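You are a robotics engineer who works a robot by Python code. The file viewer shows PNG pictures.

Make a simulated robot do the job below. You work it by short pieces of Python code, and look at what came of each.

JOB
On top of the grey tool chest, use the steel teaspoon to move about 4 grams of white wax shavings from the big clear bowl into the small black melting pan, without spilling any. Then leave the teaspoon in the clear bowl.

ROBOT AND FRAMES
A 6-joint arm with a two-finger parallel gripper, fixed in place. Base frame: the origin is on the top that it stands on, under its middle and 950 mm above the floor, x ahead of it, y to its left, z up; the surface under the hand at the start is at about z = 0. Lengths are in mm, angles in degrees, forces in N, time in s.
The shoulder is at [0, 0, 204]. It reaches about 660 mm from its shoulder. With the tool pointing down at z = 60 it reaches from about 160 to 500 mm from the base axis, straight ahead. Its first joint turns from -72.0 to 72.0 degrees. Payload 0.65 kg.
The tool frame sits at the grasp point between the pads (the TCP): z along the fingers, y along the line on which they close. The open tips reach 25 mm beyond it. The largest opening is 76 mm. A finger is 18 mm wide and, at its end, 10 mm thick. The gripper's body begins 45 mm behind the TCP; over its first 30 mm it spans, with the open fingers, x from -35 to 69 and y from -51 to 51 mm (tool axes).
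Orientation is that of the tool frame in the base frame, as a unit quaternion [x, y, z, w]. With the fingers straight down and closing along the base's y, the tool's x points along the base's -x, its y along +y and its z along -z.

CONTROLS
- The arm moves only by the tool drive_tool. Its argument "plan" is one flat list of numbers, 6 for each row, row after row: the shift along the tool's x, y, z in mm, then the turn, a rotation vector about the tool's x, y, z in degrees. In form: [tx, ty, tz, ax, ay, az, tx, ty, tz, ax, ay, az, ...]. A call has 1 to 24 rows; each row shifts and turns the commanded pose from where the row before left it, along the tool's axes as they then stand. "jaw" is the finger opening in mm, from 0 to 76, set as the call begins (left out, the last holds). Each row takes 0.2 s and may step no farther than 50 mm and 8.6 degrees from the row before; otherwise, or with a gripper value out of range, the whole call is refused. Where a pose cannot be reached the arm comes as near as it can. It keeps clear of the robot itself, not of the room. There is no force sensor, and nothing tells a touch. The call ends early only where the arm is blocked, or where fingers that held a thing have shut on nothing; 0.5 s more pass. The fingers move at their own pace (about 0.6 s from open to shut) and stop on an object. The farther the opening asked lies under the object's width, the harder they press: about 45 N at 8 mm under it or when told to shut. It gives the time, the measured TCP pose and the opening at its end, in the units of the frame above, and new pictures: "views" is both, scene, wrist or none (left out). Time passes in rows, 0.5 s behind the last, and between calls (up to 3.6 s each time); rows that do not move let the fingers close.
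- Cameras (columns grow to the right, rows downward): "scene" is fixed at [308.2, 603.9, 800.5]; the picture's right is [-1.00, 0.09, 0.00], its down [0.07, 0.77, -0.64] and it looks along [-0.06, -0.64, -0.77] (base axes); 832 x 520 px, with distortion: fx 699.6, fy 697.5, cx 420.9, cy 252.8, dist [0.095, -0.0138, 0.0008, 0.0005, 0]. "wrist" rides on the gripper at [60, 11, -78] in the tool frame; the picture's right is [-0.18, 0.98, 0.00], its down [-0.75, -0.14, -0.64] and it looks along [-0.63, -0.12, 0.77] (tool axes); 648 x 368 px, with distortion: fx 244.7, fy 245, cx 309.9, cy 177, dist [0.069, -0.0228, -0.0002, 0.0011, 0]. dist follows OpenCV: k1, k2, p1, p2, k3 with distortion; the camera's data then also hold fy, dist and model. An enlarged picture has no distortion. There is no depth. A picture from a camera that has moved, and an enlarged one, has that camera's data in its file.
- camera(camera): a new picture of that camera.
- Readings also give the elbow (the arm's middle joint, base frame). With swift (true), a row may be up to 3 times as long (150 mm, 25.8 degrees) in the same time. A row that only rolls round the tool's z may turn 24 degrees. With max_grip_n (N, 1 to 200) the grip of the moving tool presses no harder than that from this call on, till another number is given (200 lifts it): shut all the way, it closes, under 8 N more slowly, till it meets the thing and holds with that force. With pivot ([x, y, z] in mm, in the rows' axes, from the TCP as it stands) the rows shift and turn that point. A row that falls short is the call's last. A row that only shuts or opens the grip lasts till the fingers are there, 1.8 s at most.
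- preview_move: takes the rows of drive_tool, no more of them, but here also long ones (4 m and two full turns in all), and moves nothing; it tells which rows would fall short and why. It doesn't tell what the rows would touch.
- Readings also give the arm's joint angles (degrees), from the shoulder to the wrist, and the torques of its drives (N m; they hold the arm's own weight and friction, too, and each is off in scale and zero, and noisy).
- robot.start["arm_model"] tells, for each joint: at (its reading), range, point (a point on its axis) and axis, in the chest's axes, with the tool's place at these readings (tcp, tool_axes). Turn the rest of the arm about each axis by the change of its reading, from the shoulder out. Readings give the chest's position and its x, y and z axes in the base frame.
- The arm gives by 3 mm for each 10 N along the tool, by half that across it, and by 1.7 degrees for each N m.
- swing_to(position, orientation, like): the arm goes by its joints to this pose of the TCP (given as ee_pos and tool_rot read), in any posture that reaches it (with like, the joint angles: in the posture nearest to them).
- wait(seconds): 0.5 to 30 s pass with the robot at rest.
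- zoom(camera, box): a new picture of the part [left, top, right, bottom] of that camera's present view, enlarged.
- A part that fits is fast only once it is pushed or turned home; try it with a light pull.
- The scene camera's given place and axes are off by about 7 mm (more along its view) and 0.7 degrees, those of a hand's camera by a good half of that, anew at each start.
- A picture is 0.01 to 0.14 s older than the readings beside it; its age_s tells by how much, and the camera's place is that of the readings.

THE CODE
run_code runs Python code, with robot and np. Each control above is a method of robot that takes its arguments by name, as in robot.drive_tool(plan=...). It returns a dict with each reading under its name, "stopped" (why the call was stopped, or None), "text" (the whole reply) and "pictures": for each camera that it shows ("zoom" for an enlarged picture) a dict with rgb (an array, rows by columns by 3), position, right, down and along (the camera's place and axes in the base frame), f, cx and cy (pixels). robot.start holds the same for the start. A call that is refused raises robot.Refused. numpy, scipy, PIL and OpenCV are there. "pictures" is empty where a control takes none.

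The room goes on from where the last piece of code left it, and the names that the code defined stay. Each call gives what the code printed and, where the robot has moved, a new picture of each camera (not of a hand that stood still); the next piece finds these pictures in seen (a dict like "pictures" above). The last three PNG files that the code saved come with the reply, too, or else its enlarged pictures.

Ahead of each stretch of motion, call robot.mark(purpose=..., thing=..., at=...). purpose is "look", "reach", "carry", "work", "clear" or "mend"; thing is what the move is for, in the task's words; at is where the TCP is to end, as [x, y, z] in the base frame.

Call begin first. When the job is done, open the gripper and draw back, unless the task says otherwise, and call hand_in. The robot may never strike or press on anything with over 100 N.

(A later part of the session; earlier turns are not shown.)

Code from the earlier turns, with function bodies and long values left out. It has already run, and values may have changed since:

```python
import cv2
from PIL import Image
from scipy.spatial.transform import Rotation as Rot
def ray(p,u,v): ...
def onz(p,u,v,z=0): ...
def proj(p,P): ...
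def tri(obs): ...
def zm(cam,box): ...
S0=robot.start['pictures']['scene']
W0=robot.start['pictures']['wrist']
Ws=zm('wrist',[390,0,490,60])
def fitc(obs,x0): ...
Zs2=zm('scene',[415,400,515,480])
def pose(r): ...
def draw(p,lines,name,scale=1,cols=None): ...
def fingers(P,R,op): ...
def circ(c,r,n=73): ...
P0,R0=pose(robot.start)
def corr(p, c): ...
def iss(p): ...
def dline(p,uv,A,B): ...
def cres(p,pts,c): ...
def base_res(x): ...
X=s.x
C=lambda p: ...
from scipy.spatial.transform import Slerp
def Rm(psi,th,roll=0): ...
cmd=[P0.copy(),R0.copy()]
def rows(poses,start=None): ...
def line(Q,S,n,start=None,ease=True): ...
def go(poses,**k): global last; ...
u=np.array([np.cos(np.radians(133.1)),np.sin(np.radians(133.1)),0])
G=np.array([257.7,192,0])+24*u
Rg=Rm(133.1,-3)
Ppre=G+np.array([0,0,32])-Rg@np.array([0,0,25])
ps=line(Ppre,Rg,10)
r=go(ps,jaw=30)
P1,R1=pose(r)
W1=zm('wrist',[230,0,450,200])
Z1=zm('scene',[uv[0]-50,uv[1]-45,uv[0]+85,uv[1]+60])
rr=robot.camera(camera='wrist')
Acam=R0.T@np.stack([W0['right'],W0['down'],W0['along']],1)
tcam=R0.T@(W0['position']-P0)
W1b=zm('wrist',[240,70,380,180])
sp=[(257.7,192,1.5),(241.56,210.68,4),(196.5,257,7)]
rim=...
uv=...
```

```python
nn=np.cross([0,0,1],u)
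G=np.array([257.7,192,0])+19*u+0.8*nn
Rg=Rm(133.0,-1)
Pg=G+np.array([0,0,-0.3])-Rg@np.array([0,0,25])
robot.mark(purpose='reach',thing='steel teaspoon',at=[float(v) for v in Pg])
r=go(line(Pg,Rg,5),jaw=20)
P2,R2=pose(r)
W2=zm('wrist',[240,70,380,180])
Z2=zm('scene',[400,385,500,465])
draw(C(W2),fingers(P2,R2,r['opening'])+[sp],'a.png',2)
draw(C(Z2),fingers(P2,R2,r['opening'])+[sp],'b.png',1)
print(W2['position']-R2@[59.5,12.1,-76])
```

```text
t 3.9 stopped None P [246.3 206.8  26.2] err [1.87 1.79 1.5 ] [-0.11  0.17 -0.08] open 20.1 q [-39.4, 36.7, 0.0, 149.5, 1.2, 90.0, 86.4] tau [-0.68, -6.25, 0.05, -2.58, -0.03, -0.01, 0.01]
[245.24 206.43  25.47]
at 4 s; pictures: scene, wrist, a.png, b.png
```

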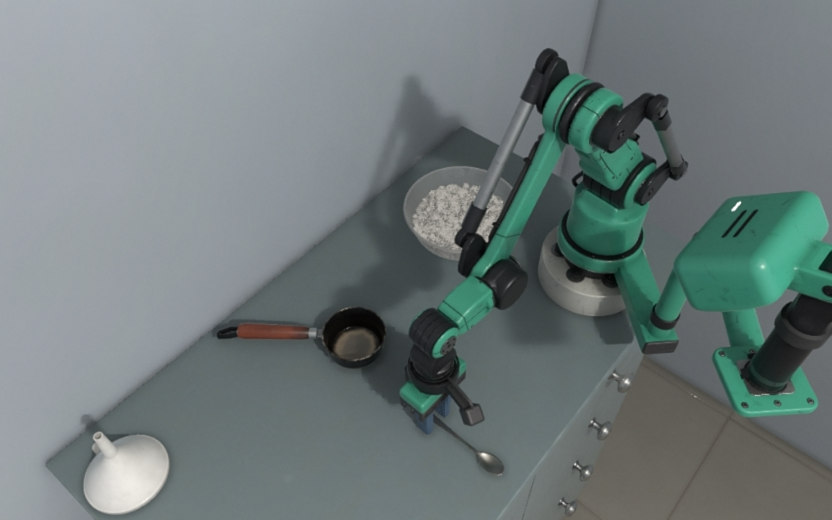

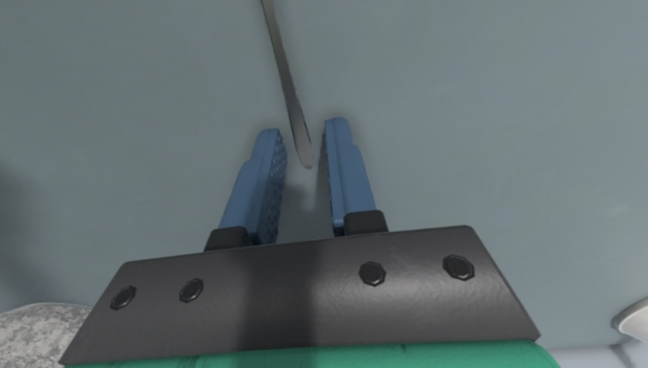

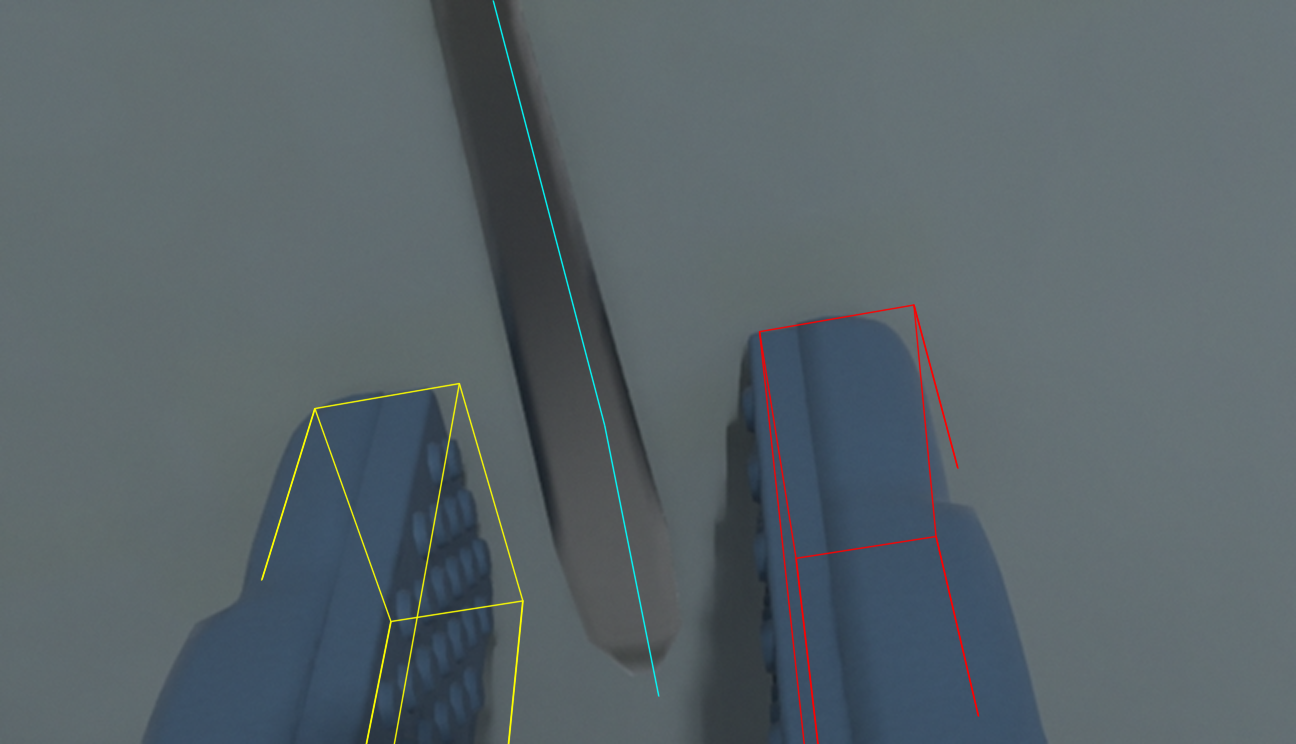

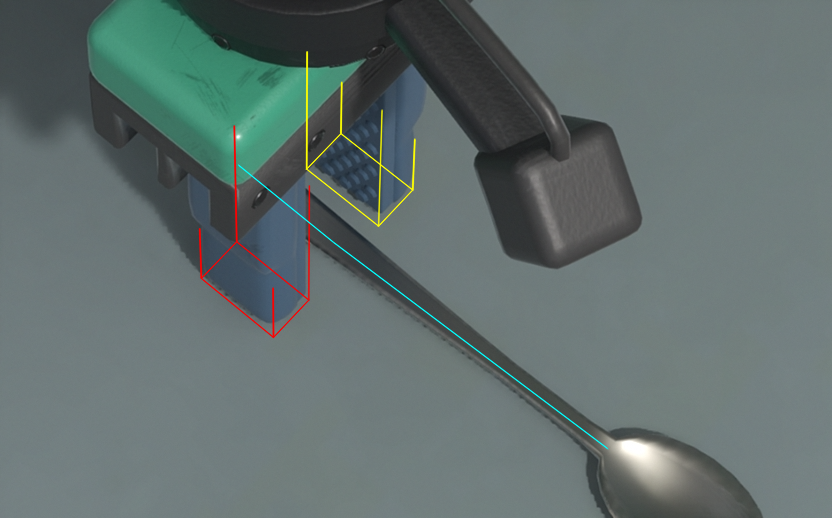

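```python
Pq=cmd[0]+[0,0,-0.9]
robot.mark(purpose='reach',thing='steel teaspoon',at=[float(v) for v in Pq])
r=go([(Pq,Rg)]*4,jaw=0)
P3,R3=pose(r)
W3=zm('wrist',[240,70,380,180])
Z3=zm('scene',[405,395,515,480])
```

```text
t 5.5 stopped None P [246.6 205.3  25. ] err [2.17 0.29 1.2 ] [-0.11  0.17 -0.08] open 0.0 q [-39.3, 36.6, 0.0, 149.7, 1.2, 90.0, 86.3] tau [-0.33, -6.36, 0.04, -2.59, -0.02, 0.0, -0.03]
at 6 s; pictures: scene, wrist, 024_zoom.png, 025_zoom.png
```

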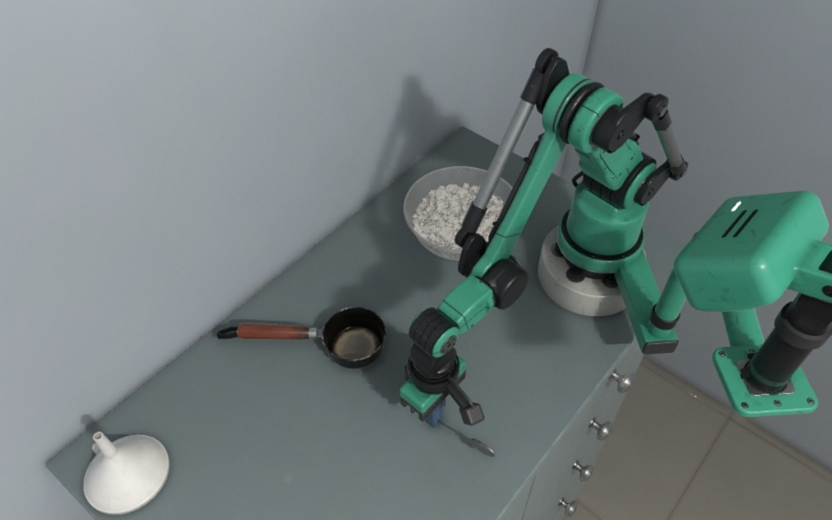

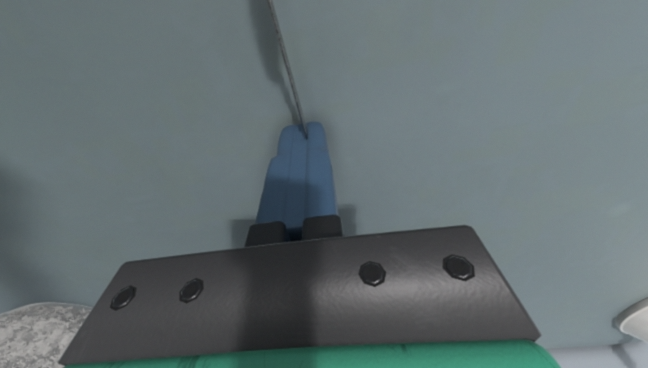

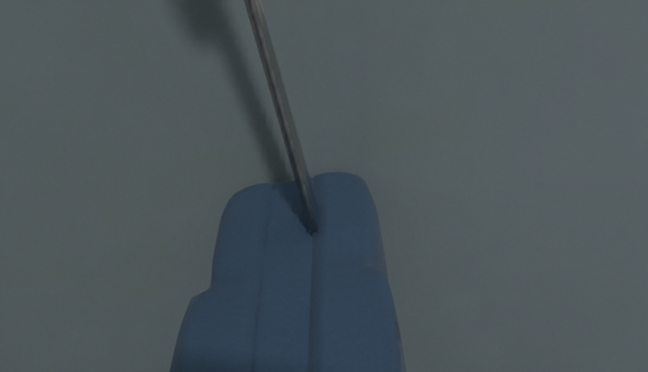

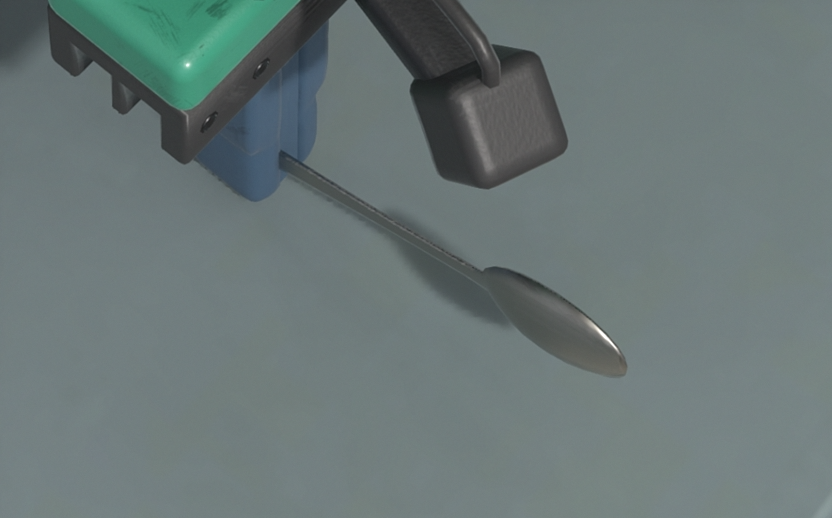

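```python
Z3b=zm('scene',[455,425,505,465])
W3b=zm('wrist',[220,0,350,140])
draw(Z3b,[],'a.png',1.5);draw(W3b,[],'b.png',2)
def onplane(p,uv,P,n):
    o,d=ray(p,*uv);return o+d*((P-o)@n)/(d@n)
Pm=np.array([245.4,205.8,25.0])
for uv in [(281,152),(283,171),(486,270),(487,288),(624,372),(570,300),(540,347)]:
    Q=onplane(C(Z3),uv,Pm,R3[:,1]);print(uv,Q,R3.T@(Q-Pm))
```

```text
(281, 152) [240.83 210.74  10.63] [ 6.43 -0.   14.5 ]
(283, 171) [240.33 211.29   3.33] [ 7.03  0.   21.81]
(486, 270) [206.12 247.8   29.81] [57.6  -0.   -3.63]
(487, 288) [205.61 248.37  23.01] [58.22 -0.    3.18]
(624, 372) [183.75 271.72  33.24] [90.4  -0.   -6.39]
(570, 300) [193.17 261.61  44.21] [ 76.82  -0.   -17.64]
(540, 347) [196.4  258.23  16.54] [71.57 -0.    9.93]
at 6 s; pictures: a.png, b.png
```

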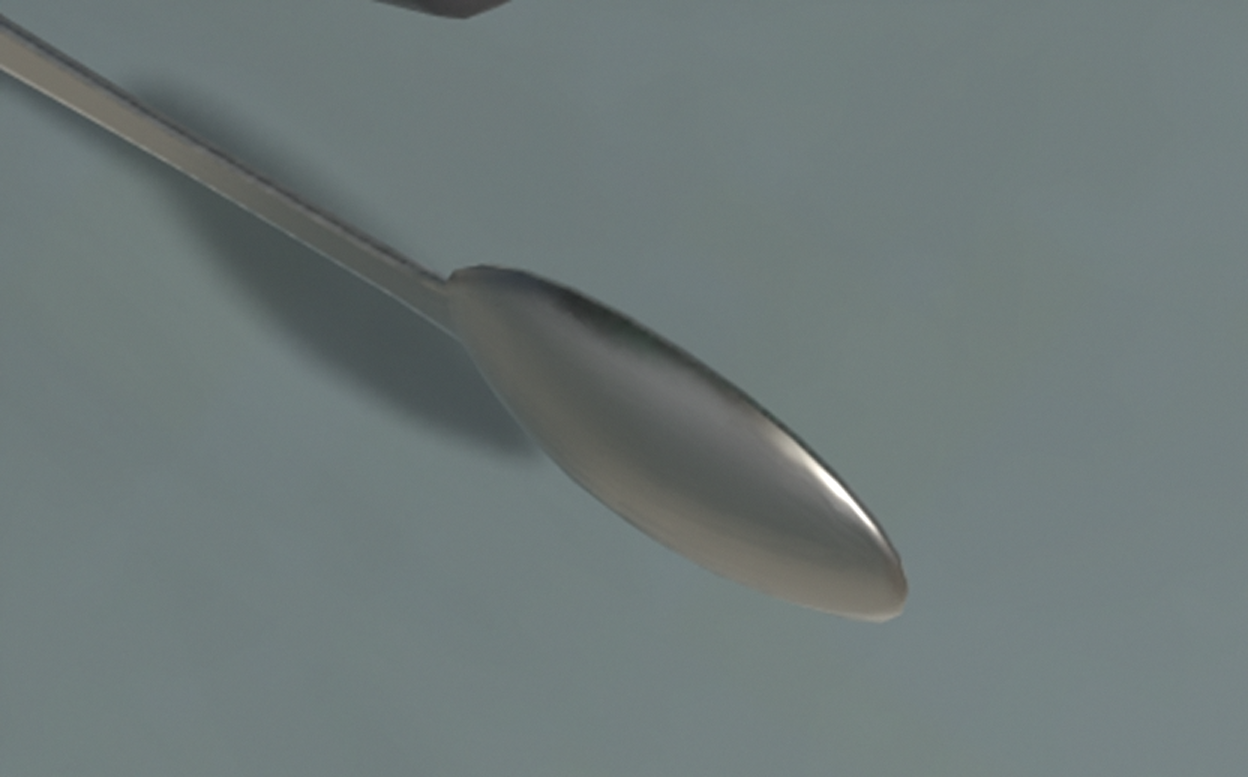

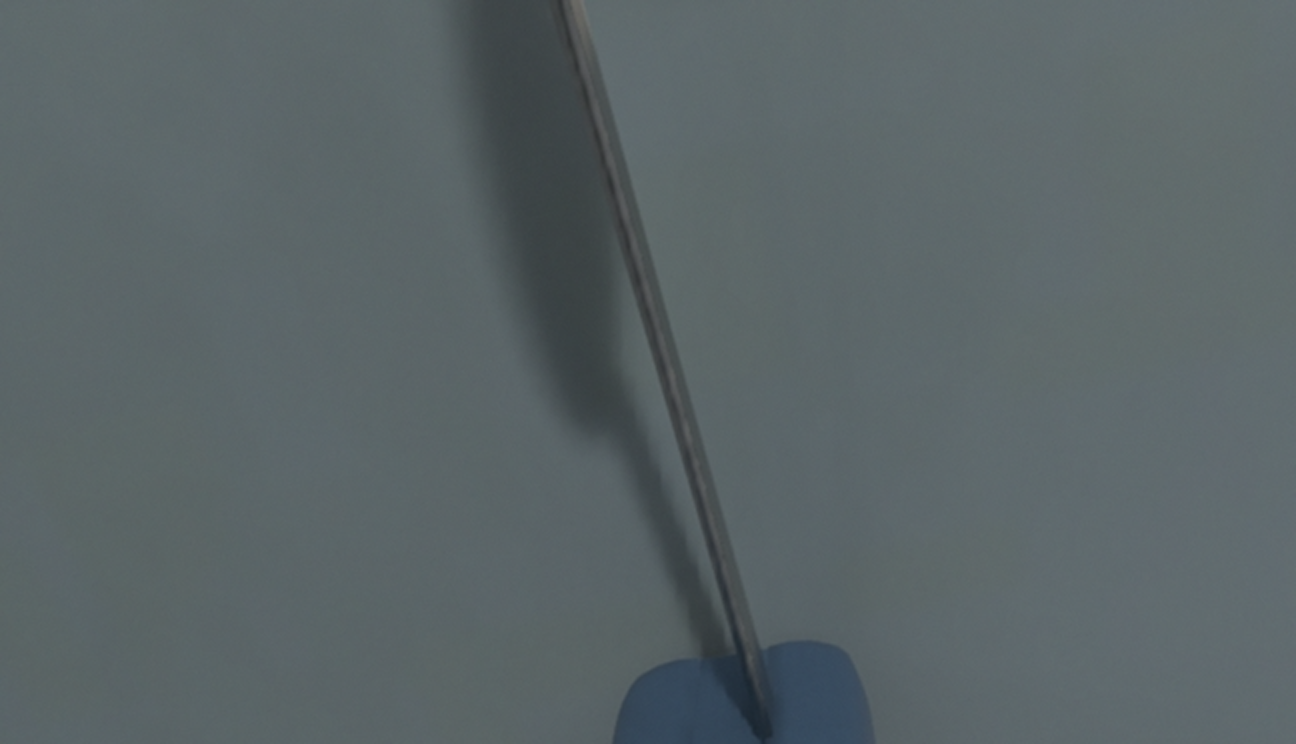

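```python
def toolray(p,uv,P,R):
    o,d=ray(p,*uv);return R.T@(o-P),R.T@d
for n,uv in [('neck',(452/1.5,308/1.5)),('tip',(900/1.5,606/1.5)),('neck top',(445/1.5,283/1.5)),('h top',(0,18/1.5))]:
    o,d=toolray(C(Z3b),uv,Pm,R3)
    print(n)
    for y in (2,0,-2,-4,-6,-8,-10,-12):
        Q=o+d*(y-o[1])/d[1];print('   ',Q,round(np.linalg.norm(Q-[-19,0,23]),1))
# wrist rays, in tool frame with fixed mount
def wfix(p,P,R):
    q=dict(p);q['position']=P+R@tcam;q['right'],q['down'],q['along']=(R@Acam).T;return corr(q,X[6:12])
I3=np.eye(3);O3=np.zeros(3)
wt=wfix(W3b,O3,I3)
o1,d1=toolray(C(Z3),(281,153),Pm,R3);o2,d2=toolray(C(Z3),(484,273),Pm,R3)
npl=np.cross(d1,d2)
for uv in [(758,725),(725,600),(668,400),(618,200),(568,5)]:
    print(uv,onplane(wt,(uv[0]/2,uv[1]/2),o1,npl))
Zsh=zm('scene',[425,405,505,470])
g=Zsh['rgb'].astype(float);Image.fromarray(np.clip((g-50)*2.8,0,255).astype(np.uint8)).resize((1664,1036)).save('a.png')
```

```text
neck
    [58.8   2.   -4.15] 82.4
    [57.46  0.    0.85] 79.6
    [56.12 -2.    5.85] 77.1
    [54.77 -4.   10.85] 74.9
    [53.43 -6.   15.84] 73.0
    [52.08 -8.   20.84] 71.6
    [ 50.74 -10.    25.84] 70.5
    [ 49.39 -12.    30.84] 69.9
tip
    [ 91.77   2.   -11.03] 115.9
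    [90.64  0.   -6.07] 113.4
    [89.51 -2.   -1.12] 111.2
    [88.38 -4.    3.84] 109.1
    [87.25 -6.    8.79] 107.4
    [86.12 -8.   13.74] 105.8
    [ 84.99 -10.    18.7 ] 104.6
    [ 83.86 -12.    23.65] 103.6
neck top
    [58.14  2.   -6.55] 82.6
    [56.79  0.   -1.57] 79.7
    [55.44 -2.    3.42] 77.0
    [54.09 -4.    8.4 ] 74.6
    [52.74 -6.   13.38] 72.6
    [51.4  -8.   18.37] 71.0
    [ 50.05 -10.    23.35] 69.8
    [ 48.7  -12.    28.33] 69.0
h top
    [23.9  2.   4.5] 46.8
    [22.32  0.    9.55] 43.5
    [20.75 -2.   14.61] 40.7
    [19.18 -4.   19.66] 38.5
    [17.61 -6.   24.72] 37.1
    [16.03 -8.   29.77] 36.6
    [ 14.46 -10.    34.83] 36.9
    [ 12.89 -12.    39.88] 38.0
(758, 725) [11.55  2.97  6.51]
(725, 600) [23.34  3.32  1.82]
(668, 400) [37.18  3.4  -2.94]
(618, 200) [47.58  3.94 -7.6 ]
(568, 5) [ 55.22   4.27 -10.86]
at 6 s; pictures: a.png
```

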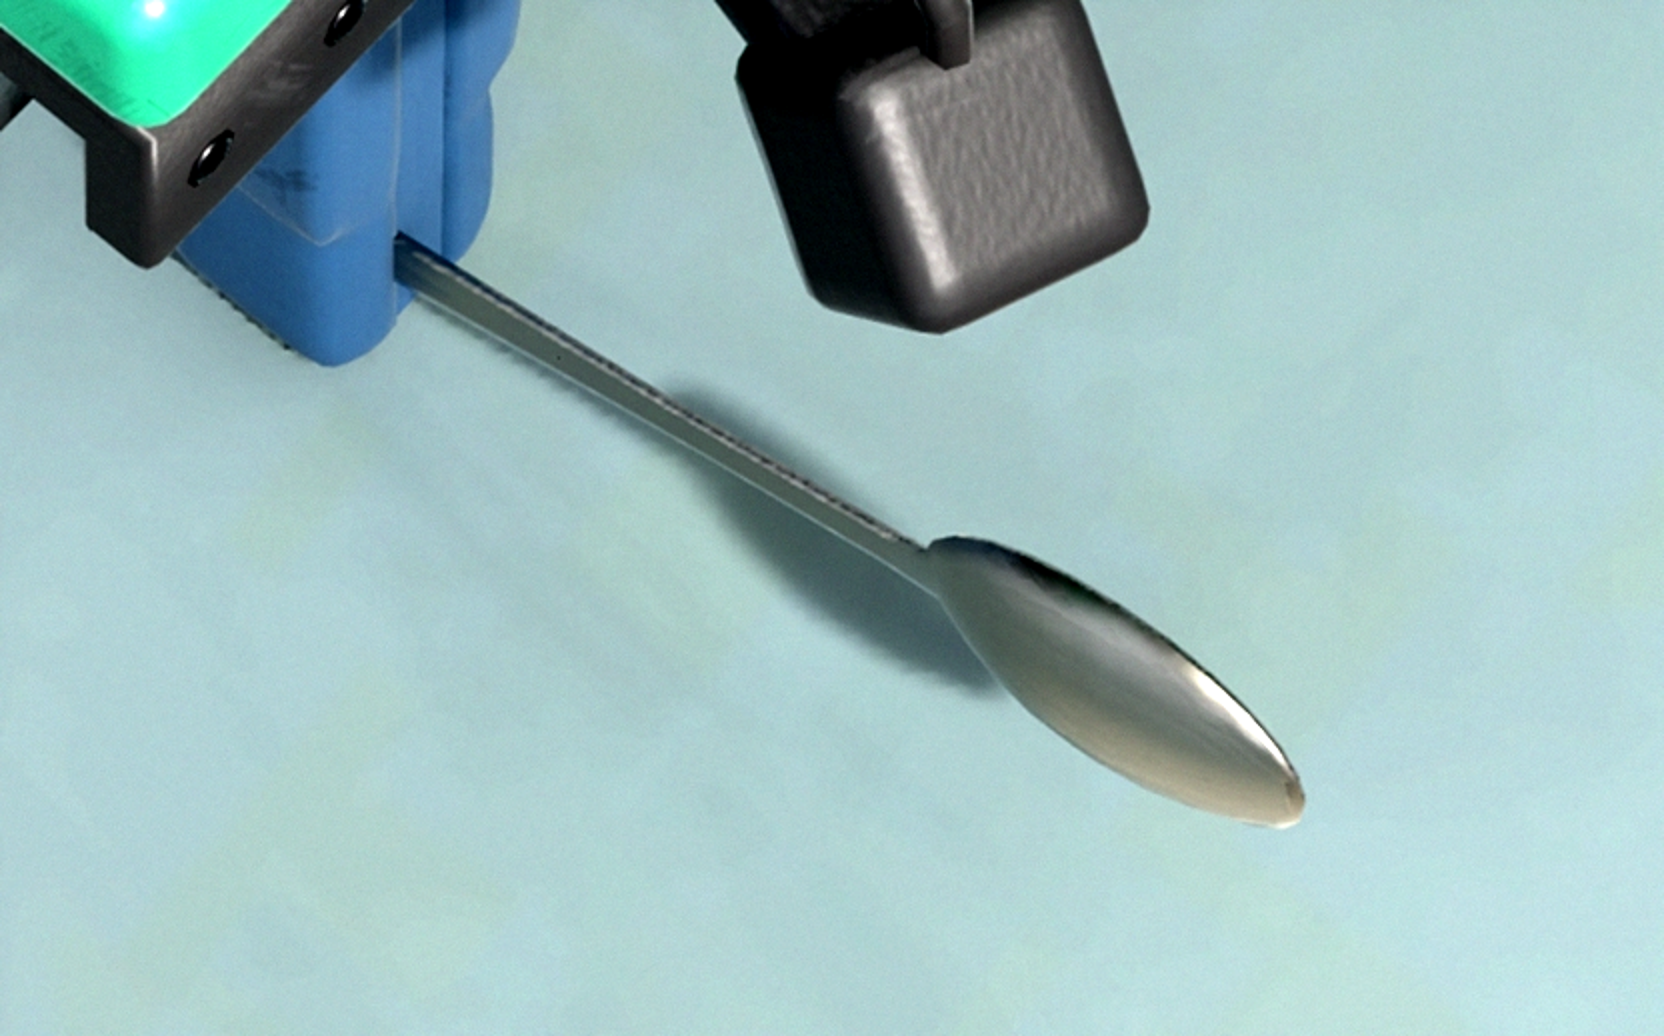

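```python
A=zm('scene',[455,425,505,465])
r=robot.wait(seconds=2);print(r['text'])
B=zm('scene',[455,425,505,465])
a,b=[cv2.GaussianBlur(cv2.cvtColor(p['rgb'],cv2.COLOR_RGB2GRAY).astype(np.float32),(0,0),1.5) for p in (A,B)]
M=np.eye(2,3,dtype=np.float32)
print(cv2.findTransformECC(a[260:450,400:650],b[260:450,400:650],M,cv2.MOTION_TRANSLATION))
Wc=zm('wrist',[270,85,335,150]);draw(Wc,[],'a.png',2)
Wd=zm('wrist',[245,0,310,60]);draw(Wd,[],'b.png',2)
```

```text
clock: 7.5
ee_pos: [246.6, 205.3, 25.0]
tool_rot: [0.398, 0.917, 0.005, -0.009]
opening: 0.0
joint angles: [-39.3, 36.6, 0.0, 149.7, 1.2, 90.0, 86.3]
joint torques: [-0.35, -6.37, 0.01, -2.59, -0.02, 0.0, -0.03]
elbow: [93.6, 76.8, 365.3]
chest position: [0.1, -0.3, 202.9]
chest axes: [[1.0, 0.0, 0.0], [0.0, 1.0, 0.0], [0.0, 0.0, 1.0]]
(0.9998918042193446, array([[ 1.  ,  0.  , -0.  ],
       [ 0.  ,  1.  ,  0.01]], dtype=float32))
at 8 s; pictures: scene, wrist, a.png, b.png
```

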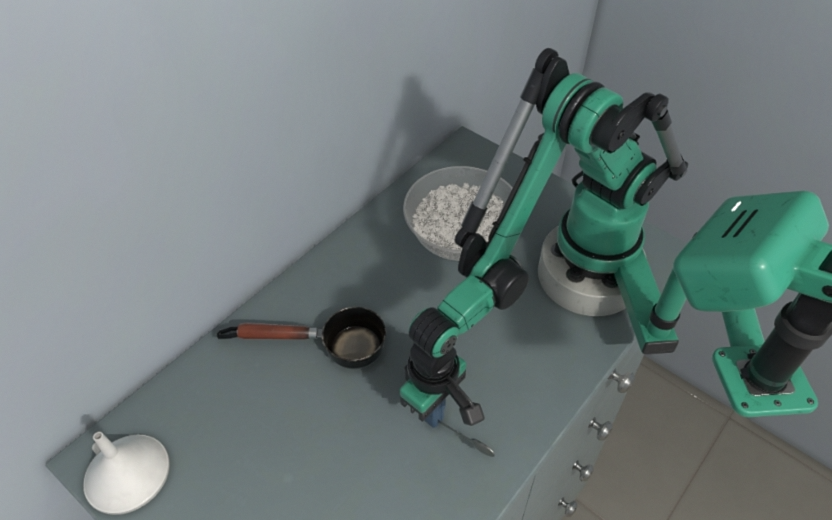

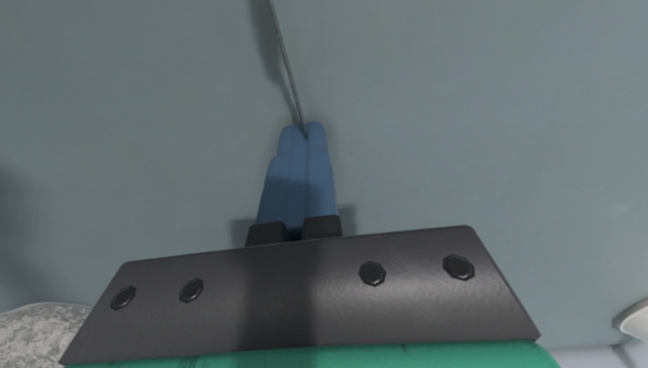

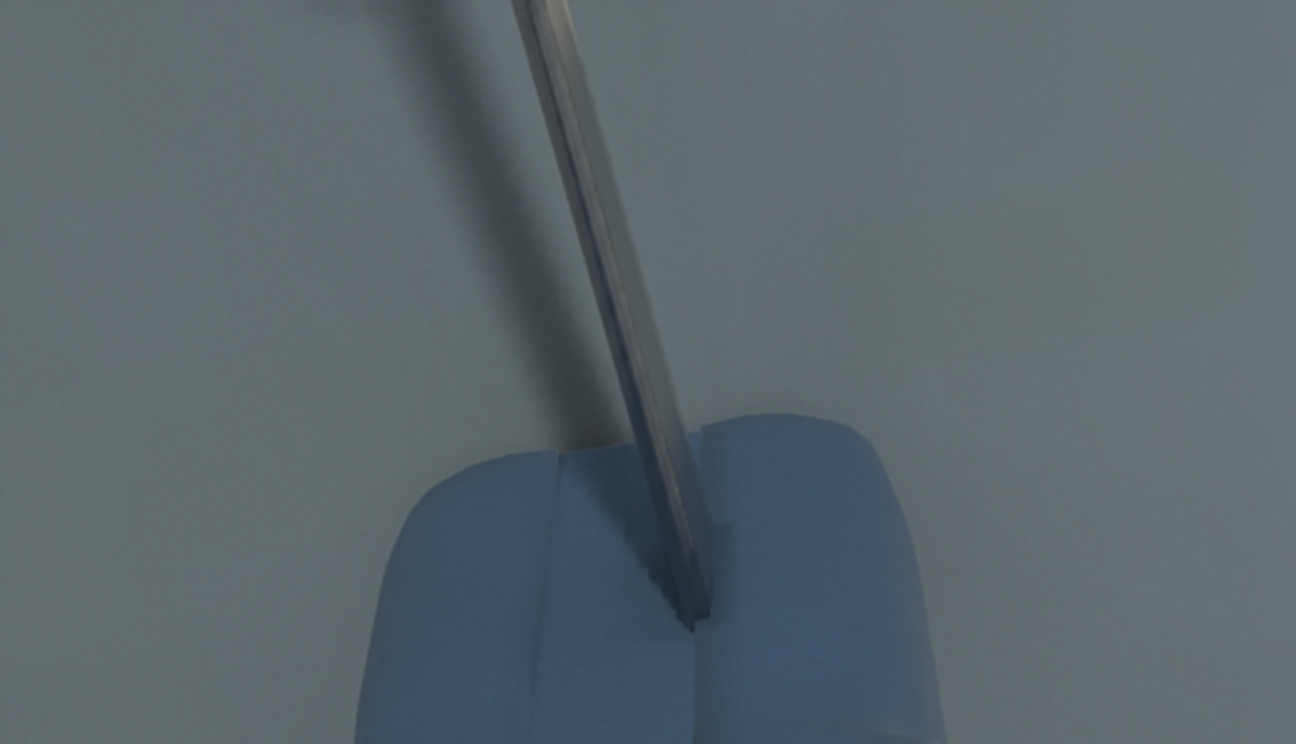

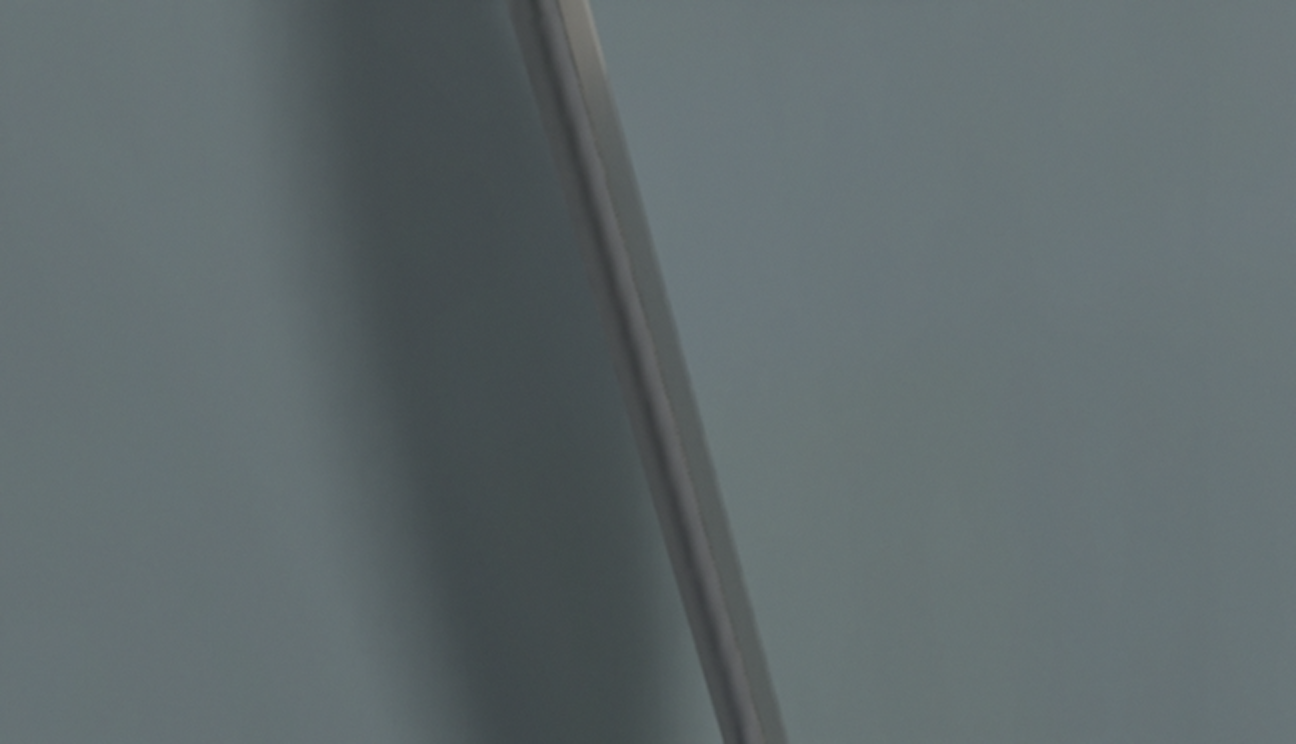

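```python
tipc=np.array([0,0,25.])
T0=cmd[0]+cmd[1]@tipc
ps=[]
for i in range(1,8):
    t=i/7;e=t*t*(3-2*t)
    R=Rm(133,-1+23*e,17*e)
    h=T0[2]+(8.6-T0[2])*min(1,e*1.0+0.25*np.sin(np.pi*t))
    ps.append((np.array([T0[0],T0[1],h])-R@tipc,R))
print(robot.preview_move(plan=rows(ps))['text'])
robot.mark(purpose='mend',thing='steel teaspoon',at=[float(v) for v in ps[-1][0]])
r=go(ps)
P4,R4=pose(r)
Z4=zm('scene',[410,400,530,490])
W4=zm('wrist',[220,0,380,160])
```

```text
every row is in reach
t 9.2 stopped None P [246.4 217.8  32.3] err [3.03 0.94 1.53] [-0.11  0.11  0.12] open 0.0 q [-50.9, 49.3, 0.0, 140.7, -19.6, 109.6, 97.8] tau [-0.65, -7.49, -0.02, -2.96, -0.31, 0.23, -0.06]
at 9 s; pictures: scene, wrist, 038_zoom.png, 039_zoom.png
```

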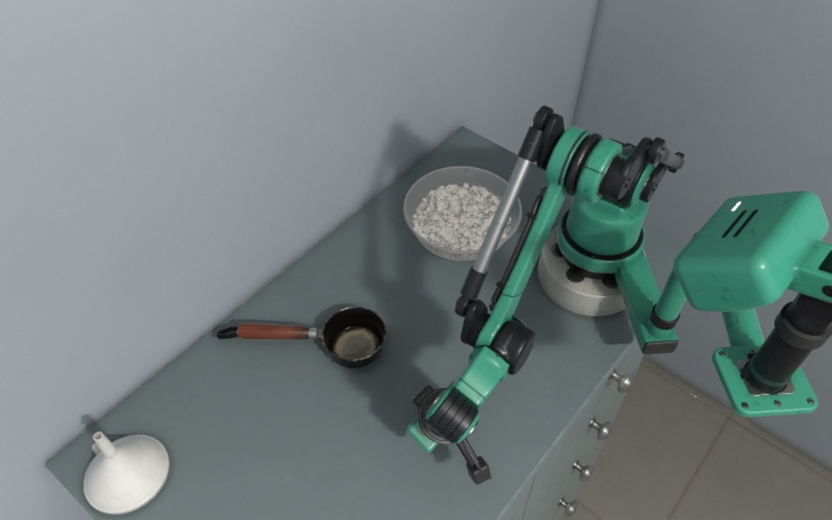

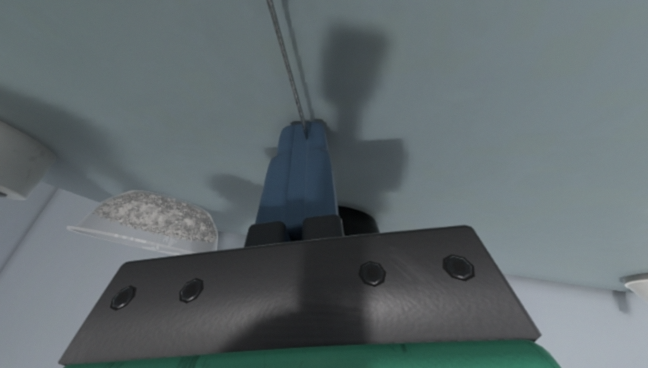

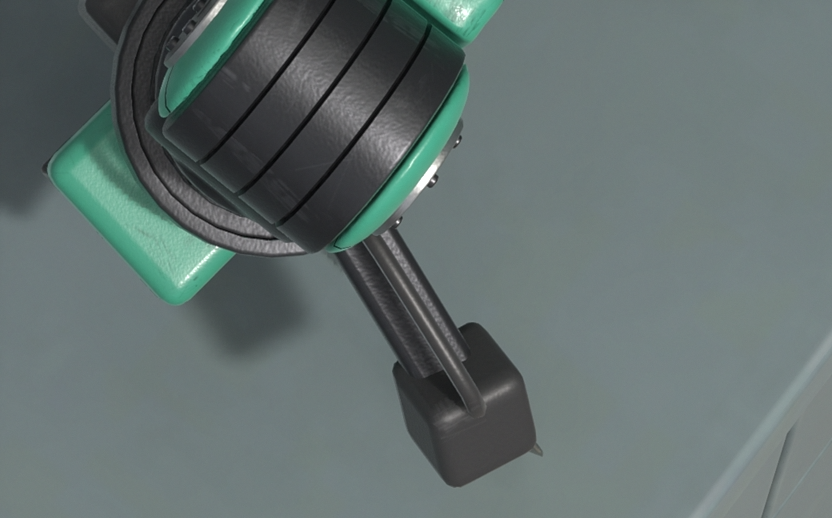

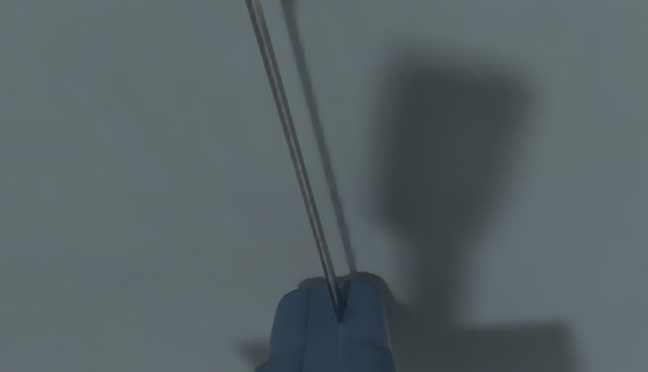

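```python
ps=[(cmd[0].copy(),cmd[1].copy())]*3
for i in range(1,7):
    t=i/6;e=t*t*(3-2*t)
    R=Rm(133,22-24*e,17*(1-e))
    h=8.6+(15-8.6)*min(1,2*t)
    ps.append((np.array([T0[0],T0[1],h])-R@tipc,R))
robot.mark(purpose='mend',thing='steel teaspoon',at=[float(v) for v in ps[-1][0]])
r=go(ps,jaw=17)
P5,R5=pose(r)
Z5=zm('scene',[410,400,530,490])
W5=zm('wrist',[220,0,400,180])
```

```text
t 11.7 stopped None P [246.6 206.1  41.7] err [1.87 1.41 1.72] [-0.26 -0.01  0.02] open 16.7 q [-38.7, 32.8, 0.0, 145.7, 2.0, 90.0, 85.7] tau [-0.59, -6.31, 0.03, -2.56, 0.05, 0.0, -0.04]
at 12 s; pictures: scene, wrist, 042_zoom.png, 043_zoom.png
```

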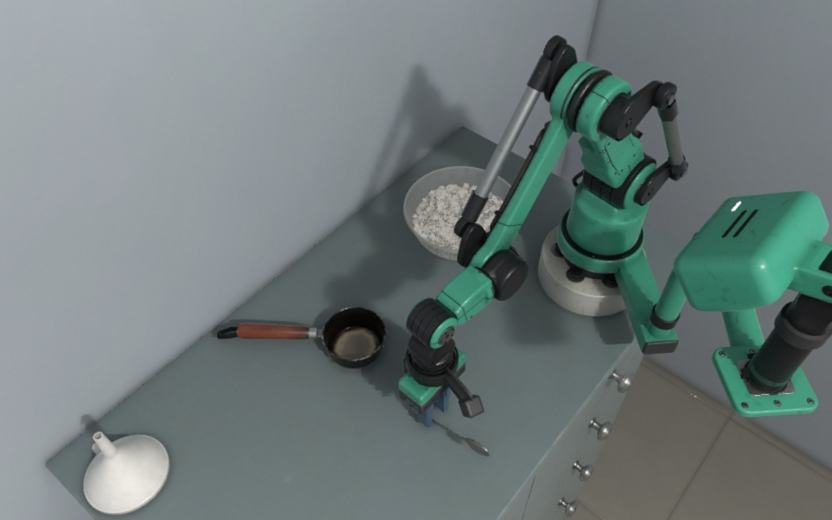

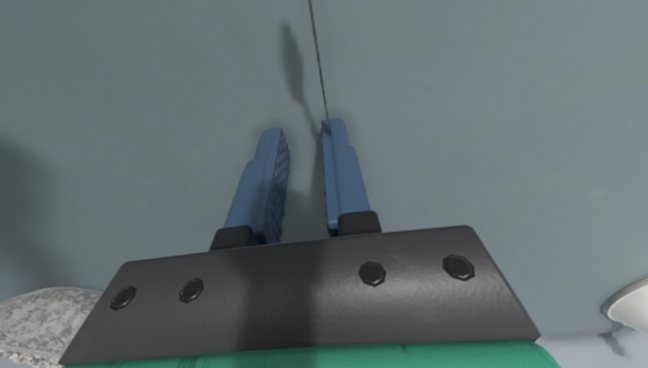

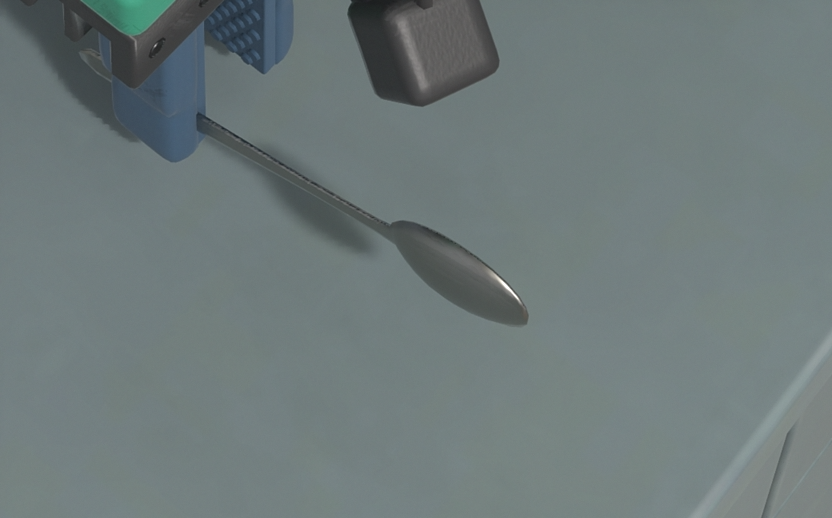

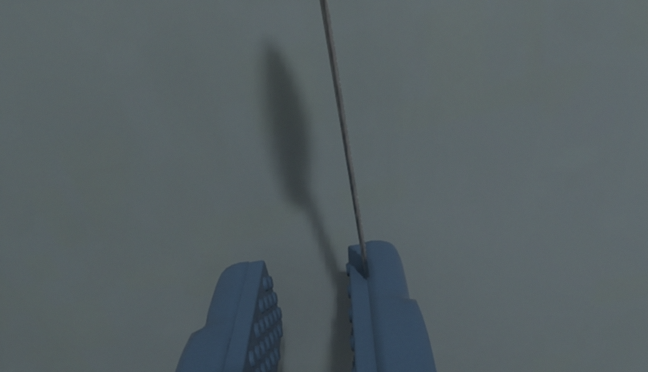

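```python
Wc2=zm('wrist',[295,85,360,150]);draw(Wc2,[],'a.png',2)
Z5b=zm('scene',[405,395,455,435]);draw(Z5b,[],'b.png',1.5)
print(robot.camera(camera='scene')['pictures']['scene']['age_s'])
for p,op,uvs in [(Wc,0,[(700/2,612/2),(620/2,330/2),(540/2,5/2)]),(Wd,0,[(550/2,3)]),(W5,16.7,[(365,275),(347,150),(324,2)])]:
    wt=wfix(p,O3,I3)
    for uv in uvs:
        o,d=ray(wt,*uv);print(op,uv,o+d*(9-o[0])/d[0],d)
Pm5=W5['position']-R5@tcam
for uv in [(80,55),(198,115),(198,131),(394,232),(527,320)]:
    o,d=toolray(C(Z5),uv,(P5+Pm5)/2,R5);print(uv,o+d*(12.3-o[1])/d[1])
```

```text
0.082
0 (350.0, 306.0) [9.   3.11 9.37] [-0.5  -0.11  0.86]
0 (310.0, 165.0) [ 9.   -0.47 32.81] [-0.41 -0.12  0.9 ]
0 (270.0, 2.5) [ 9.   -6.03 73.34] [-0.32 -0.12  0.94]
0 (275.0, 3) [   9.   -112.69  790.53] [-0.06 -0.14  0.99]
16.7 (365, 275) [ 9.   12.14  9.85] [-0.5  -0.02  0.86]
16.7 (347, 150) [ 9.   11.24 83.3 ] [-0.3  -0.02  0.95]
16.7 (324, 2) [  9.     4.28 521.51] [-0.08 -0.02  1.  ]
(80, 55) [-23.82  12.3   23.84]
(198, 115) [ 9.28 12.3   8.84]
(198, 131) [ 9.21 12.3  15.78]
(394, 232) [60.27 12.3  -7.15]
(527, 320) [ 92.72  12.3  -13.87]
at 12 s; pictures: a.png, b.png
```

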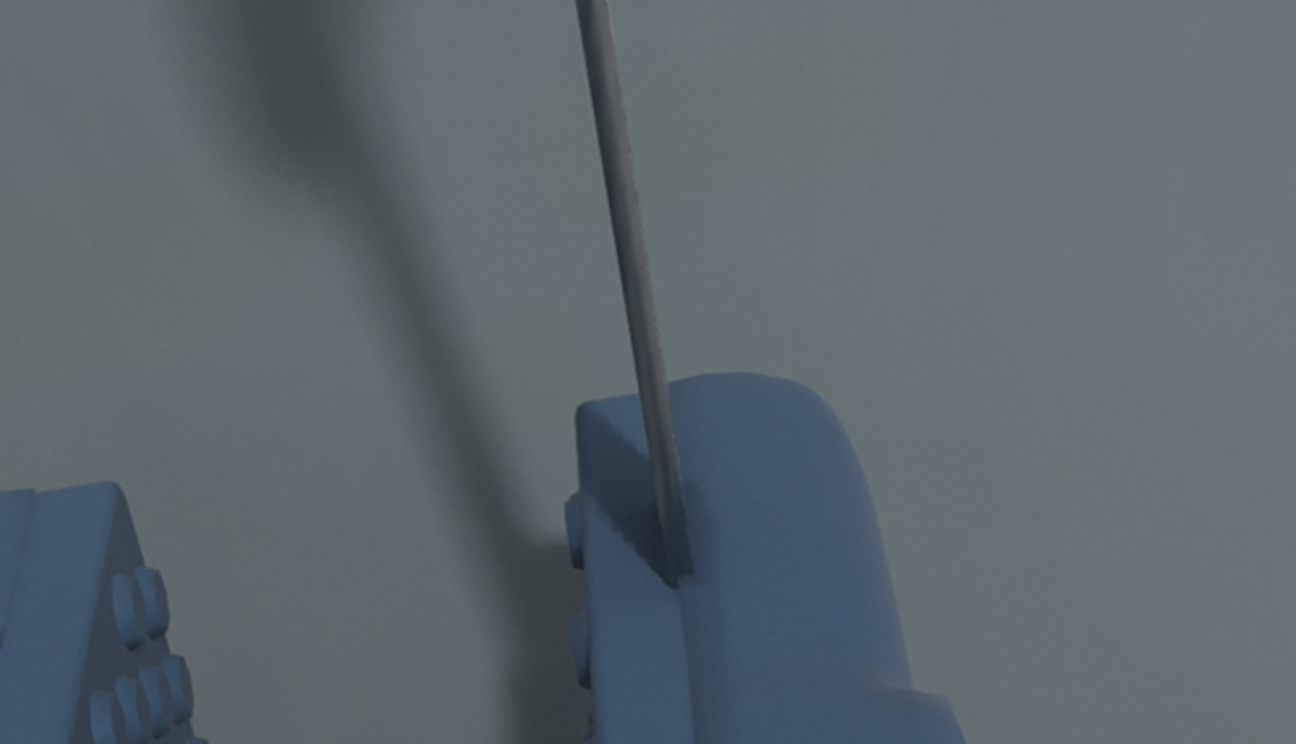

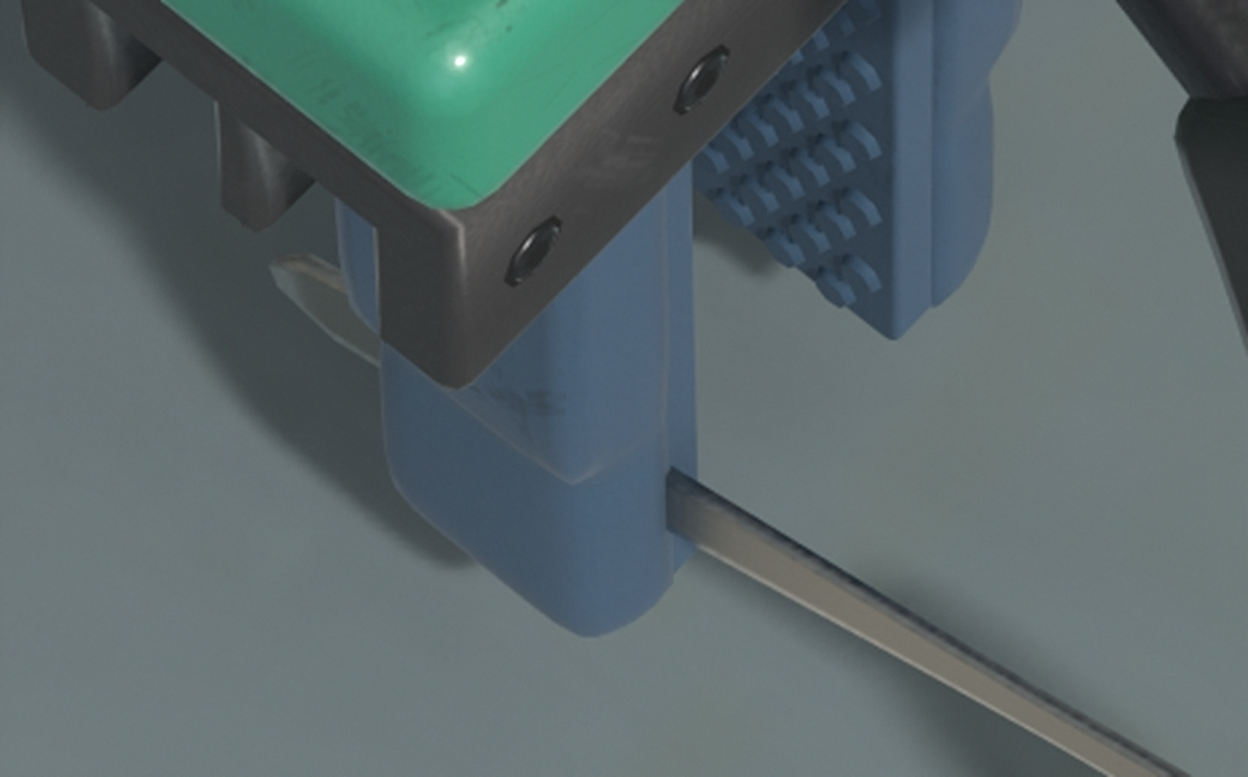

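```python
def warp(p,q):
    s=q['f']/p['f'];M=np.array([[s,0,q['cx']-s*p['cx']],[0,s,q['cy']-s*p['cy']]])
    return cv2.warpAffine(p['rgb'],M,q['rgb'].shape[1::-1],flags=cv2.INTER_CUBIC)
a=W3b['rgb'];b=warp(W4,W3b)
Image.fromarray(np.hstack([a[:,240:440],b[:,240:440]])).resize((1200,1116),Image.BICUBIC).point(lambda v:min(255,v*2)).save('a.png')
for v in (6,60,150,250,360):
    for im in (a,b):
        g=im[v-1:v+2].astype(float).mean(0);f=g[:,0]-g[:,1] if v<340 else g[:,2]-g[:,0]
        f=f-np.median(f[200:500]);f=np.clip(f-0.4*f[250:450].max(),0,None)[250:450]
        print(v,round((f*np.arange(250,450)).sum()/f.sum(),2),end='  ')
    print()
for n,uv in dict(fun=(127,478),funR=(168,470),c1=(47,464),e1=(100,518),f1=(640,338),f2=(497,518),f3=(560,438),w1=(215,330),w2=(400,181)).items(): print(n,onz(C(S0),*uv,0))
try:
    import importlib.util as iu; print([m for m in ('numba','matplotlib') if iu.find_spec(m)])
except Exception as e: print(e)
```

```text
6 285.3  6 285.11  
60 295.82  60 297.61  
150 322.1  150 324.42  
250 350.7  250 357.54  
360 373.06  360 367.74  
fun [604.1  241.69   0.  ]
funR [559.51 237.28   0.  ]
c1 [697.   214.39   0.  ]
e1 [624.51 284.13   0.  ]
f1 [-42.  110.6   0. ]
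f2 [187.22 328.73   0.  ]
f3 [ 95.77 241.87   0.  ]
w1 [525.76  46.52   0.  ]
w2 [ 256.24 -217.89   -0.  ]
[]
at 12 s; pictures: a.png
```

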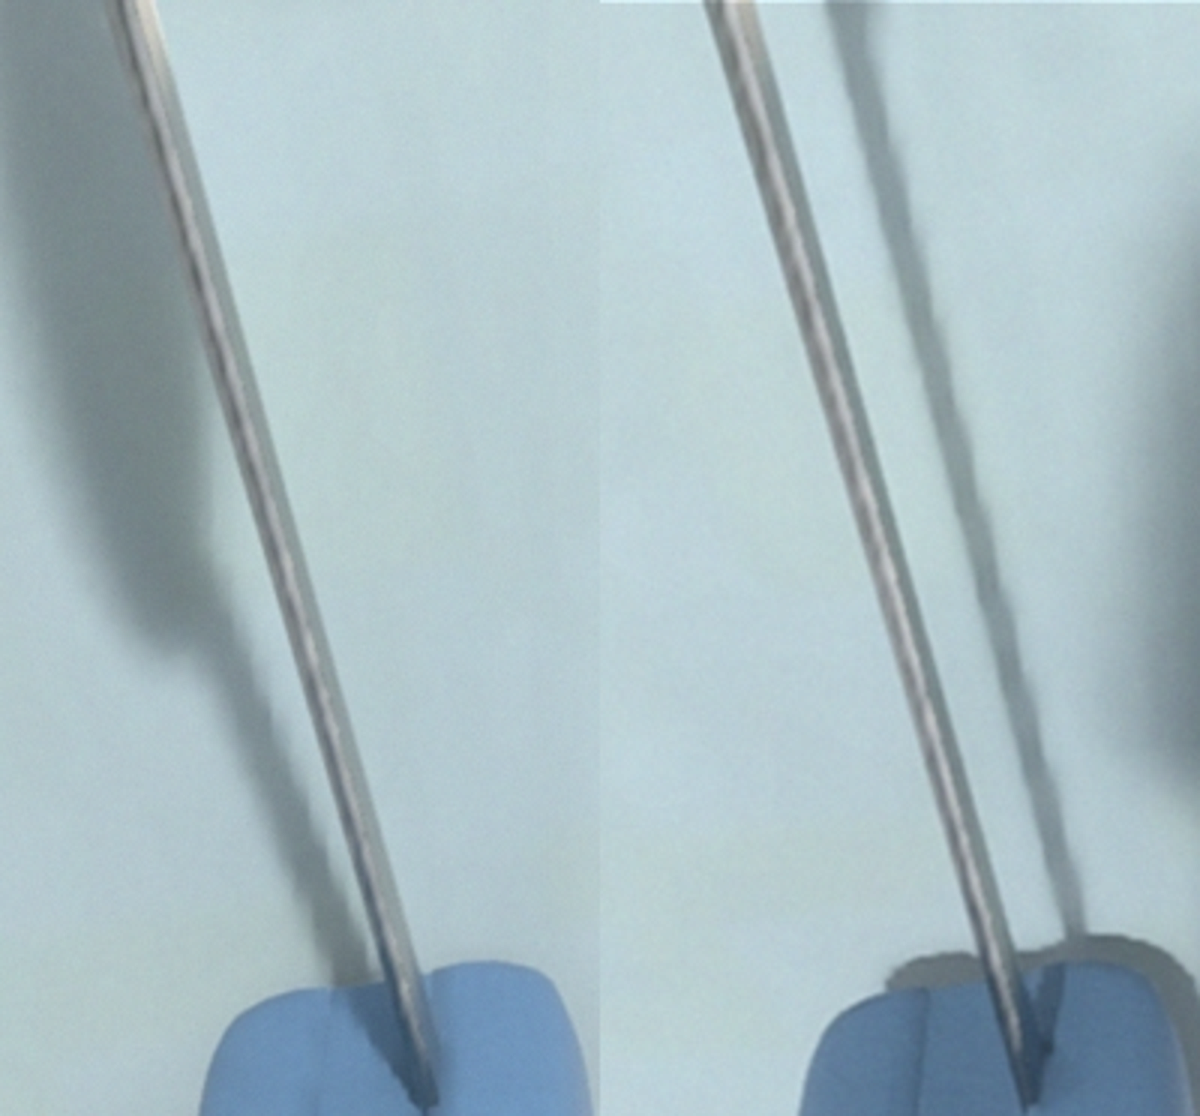

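```python
def boxpts(x0,x1,y0,y1,z0,z1,n=5):
    return np.stack(np.meshgrid(np.linspace(x0,x1,n),np.linspace(y0,y1,n),np.linspace(z0,z1,n)),-1).reshape(-1,3)
BODY=np.vstack([boxpts(-20,20,-51,51,-88,-45,7),boxpts(-36,-18,-22,22,-105,-45),boxpts(45,80,-6,28,-108,-68),boxpts(-36,36,-36,36,-200,-88,7)])
PAN=np.array([337.8,92.1]);BOWL=np.array([172.6,-95.2])
def clear(P,R,pts=BODY):
    Q=P+pts@R.T
    dp=np.hypot(np.clip(np.linalg.norm(Q[:,:2]-PAN,axis=1)-42,0,None),np.clip(Q[:,2]-36,0,None)).min()
    a,b=np.array([378,87,28.]),np.array([517,69,24.]);t=np.clip((Q-a)@(b-a)/((b-a)@(b-a)),0,1);dh=np.linalg.norm(Q-a-t[:,None]*(b-a),axis=1).min()-12
    db=np.hypot(np.linalg.norm(Q[:,:2]-BOWL,axis=1)-85,Q[:,2]-58).min()-2
    dw=((Q[:,:2]-[525.8,46.5])@np.array([-0.7003,0.7138])).min()
    df=np.linalg.norm(Q[:,:2]-[604,242],axis=1).min()-50
    return np.array([Q[:,2].min(),dp,dh,db,dw,df])
def check(ps): print('min clear table,pan,handle,bowl,wall,funnel',np.min([clear(*p) for p in ps],0));print(robot.preview_move(plan=rows(ps))['text'])
sm=lambda t:t*t*(3-2*t)
Et=np.array([-24.5,12.3,24.])
E0=cmd[0]+cmd[1]@Et;E1=np.array([305,280,3.0])
ps=[]
for i in range(1,13):
    e=sm(i/12);R=Rm(133-18*e,-2-58*e)
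    ps.append((E0+(E1-E0)*np.array([e,e,e**3])-R@Et,R))
check(ps)
robot.mark(purpose='mend',thing='steel teaspoon',at=[float(v) for v in ps[-1][0]])
r=go(ps)
P6,R6=pose(r);print(P6+R6@Et)
def zs(Q,w=60):
    uv=proj(C(S0),Q)[0];uv=np.clip(uv,[w,w*.62],[832-w,520-w*.62]);return zm('scene',[uv[0]-w,uv[1]-w*.62,uv[0]+w,uv[1]+w*.62])
Z6=zs(E1+[0,0,50],70);W6=zm('wrist',[220,0,400,180])
```

```text
min clear table,pan,handle,bowl,wall,funnel [ 27.54  32.28  57.92 164.99 125.07 176.09]
every row is in reach
t 14.5 stopped None P [298.7 267.9  37.2] err [1.24 0.83 0.98] [ 0.09 -0.05 -0.32] open 16.7 q [-20.9, 64.2, 0.0, 148.4, 59.9, 93.5, 87.7] tau [-0.23, -8.03, 0.05, -2.86, 0.46, 0.04, -0.05]
[306.32 280.9    4.02]
at 15 s; pictures: scene, wrist, 050_zoom.png, 051_zoom.png
```

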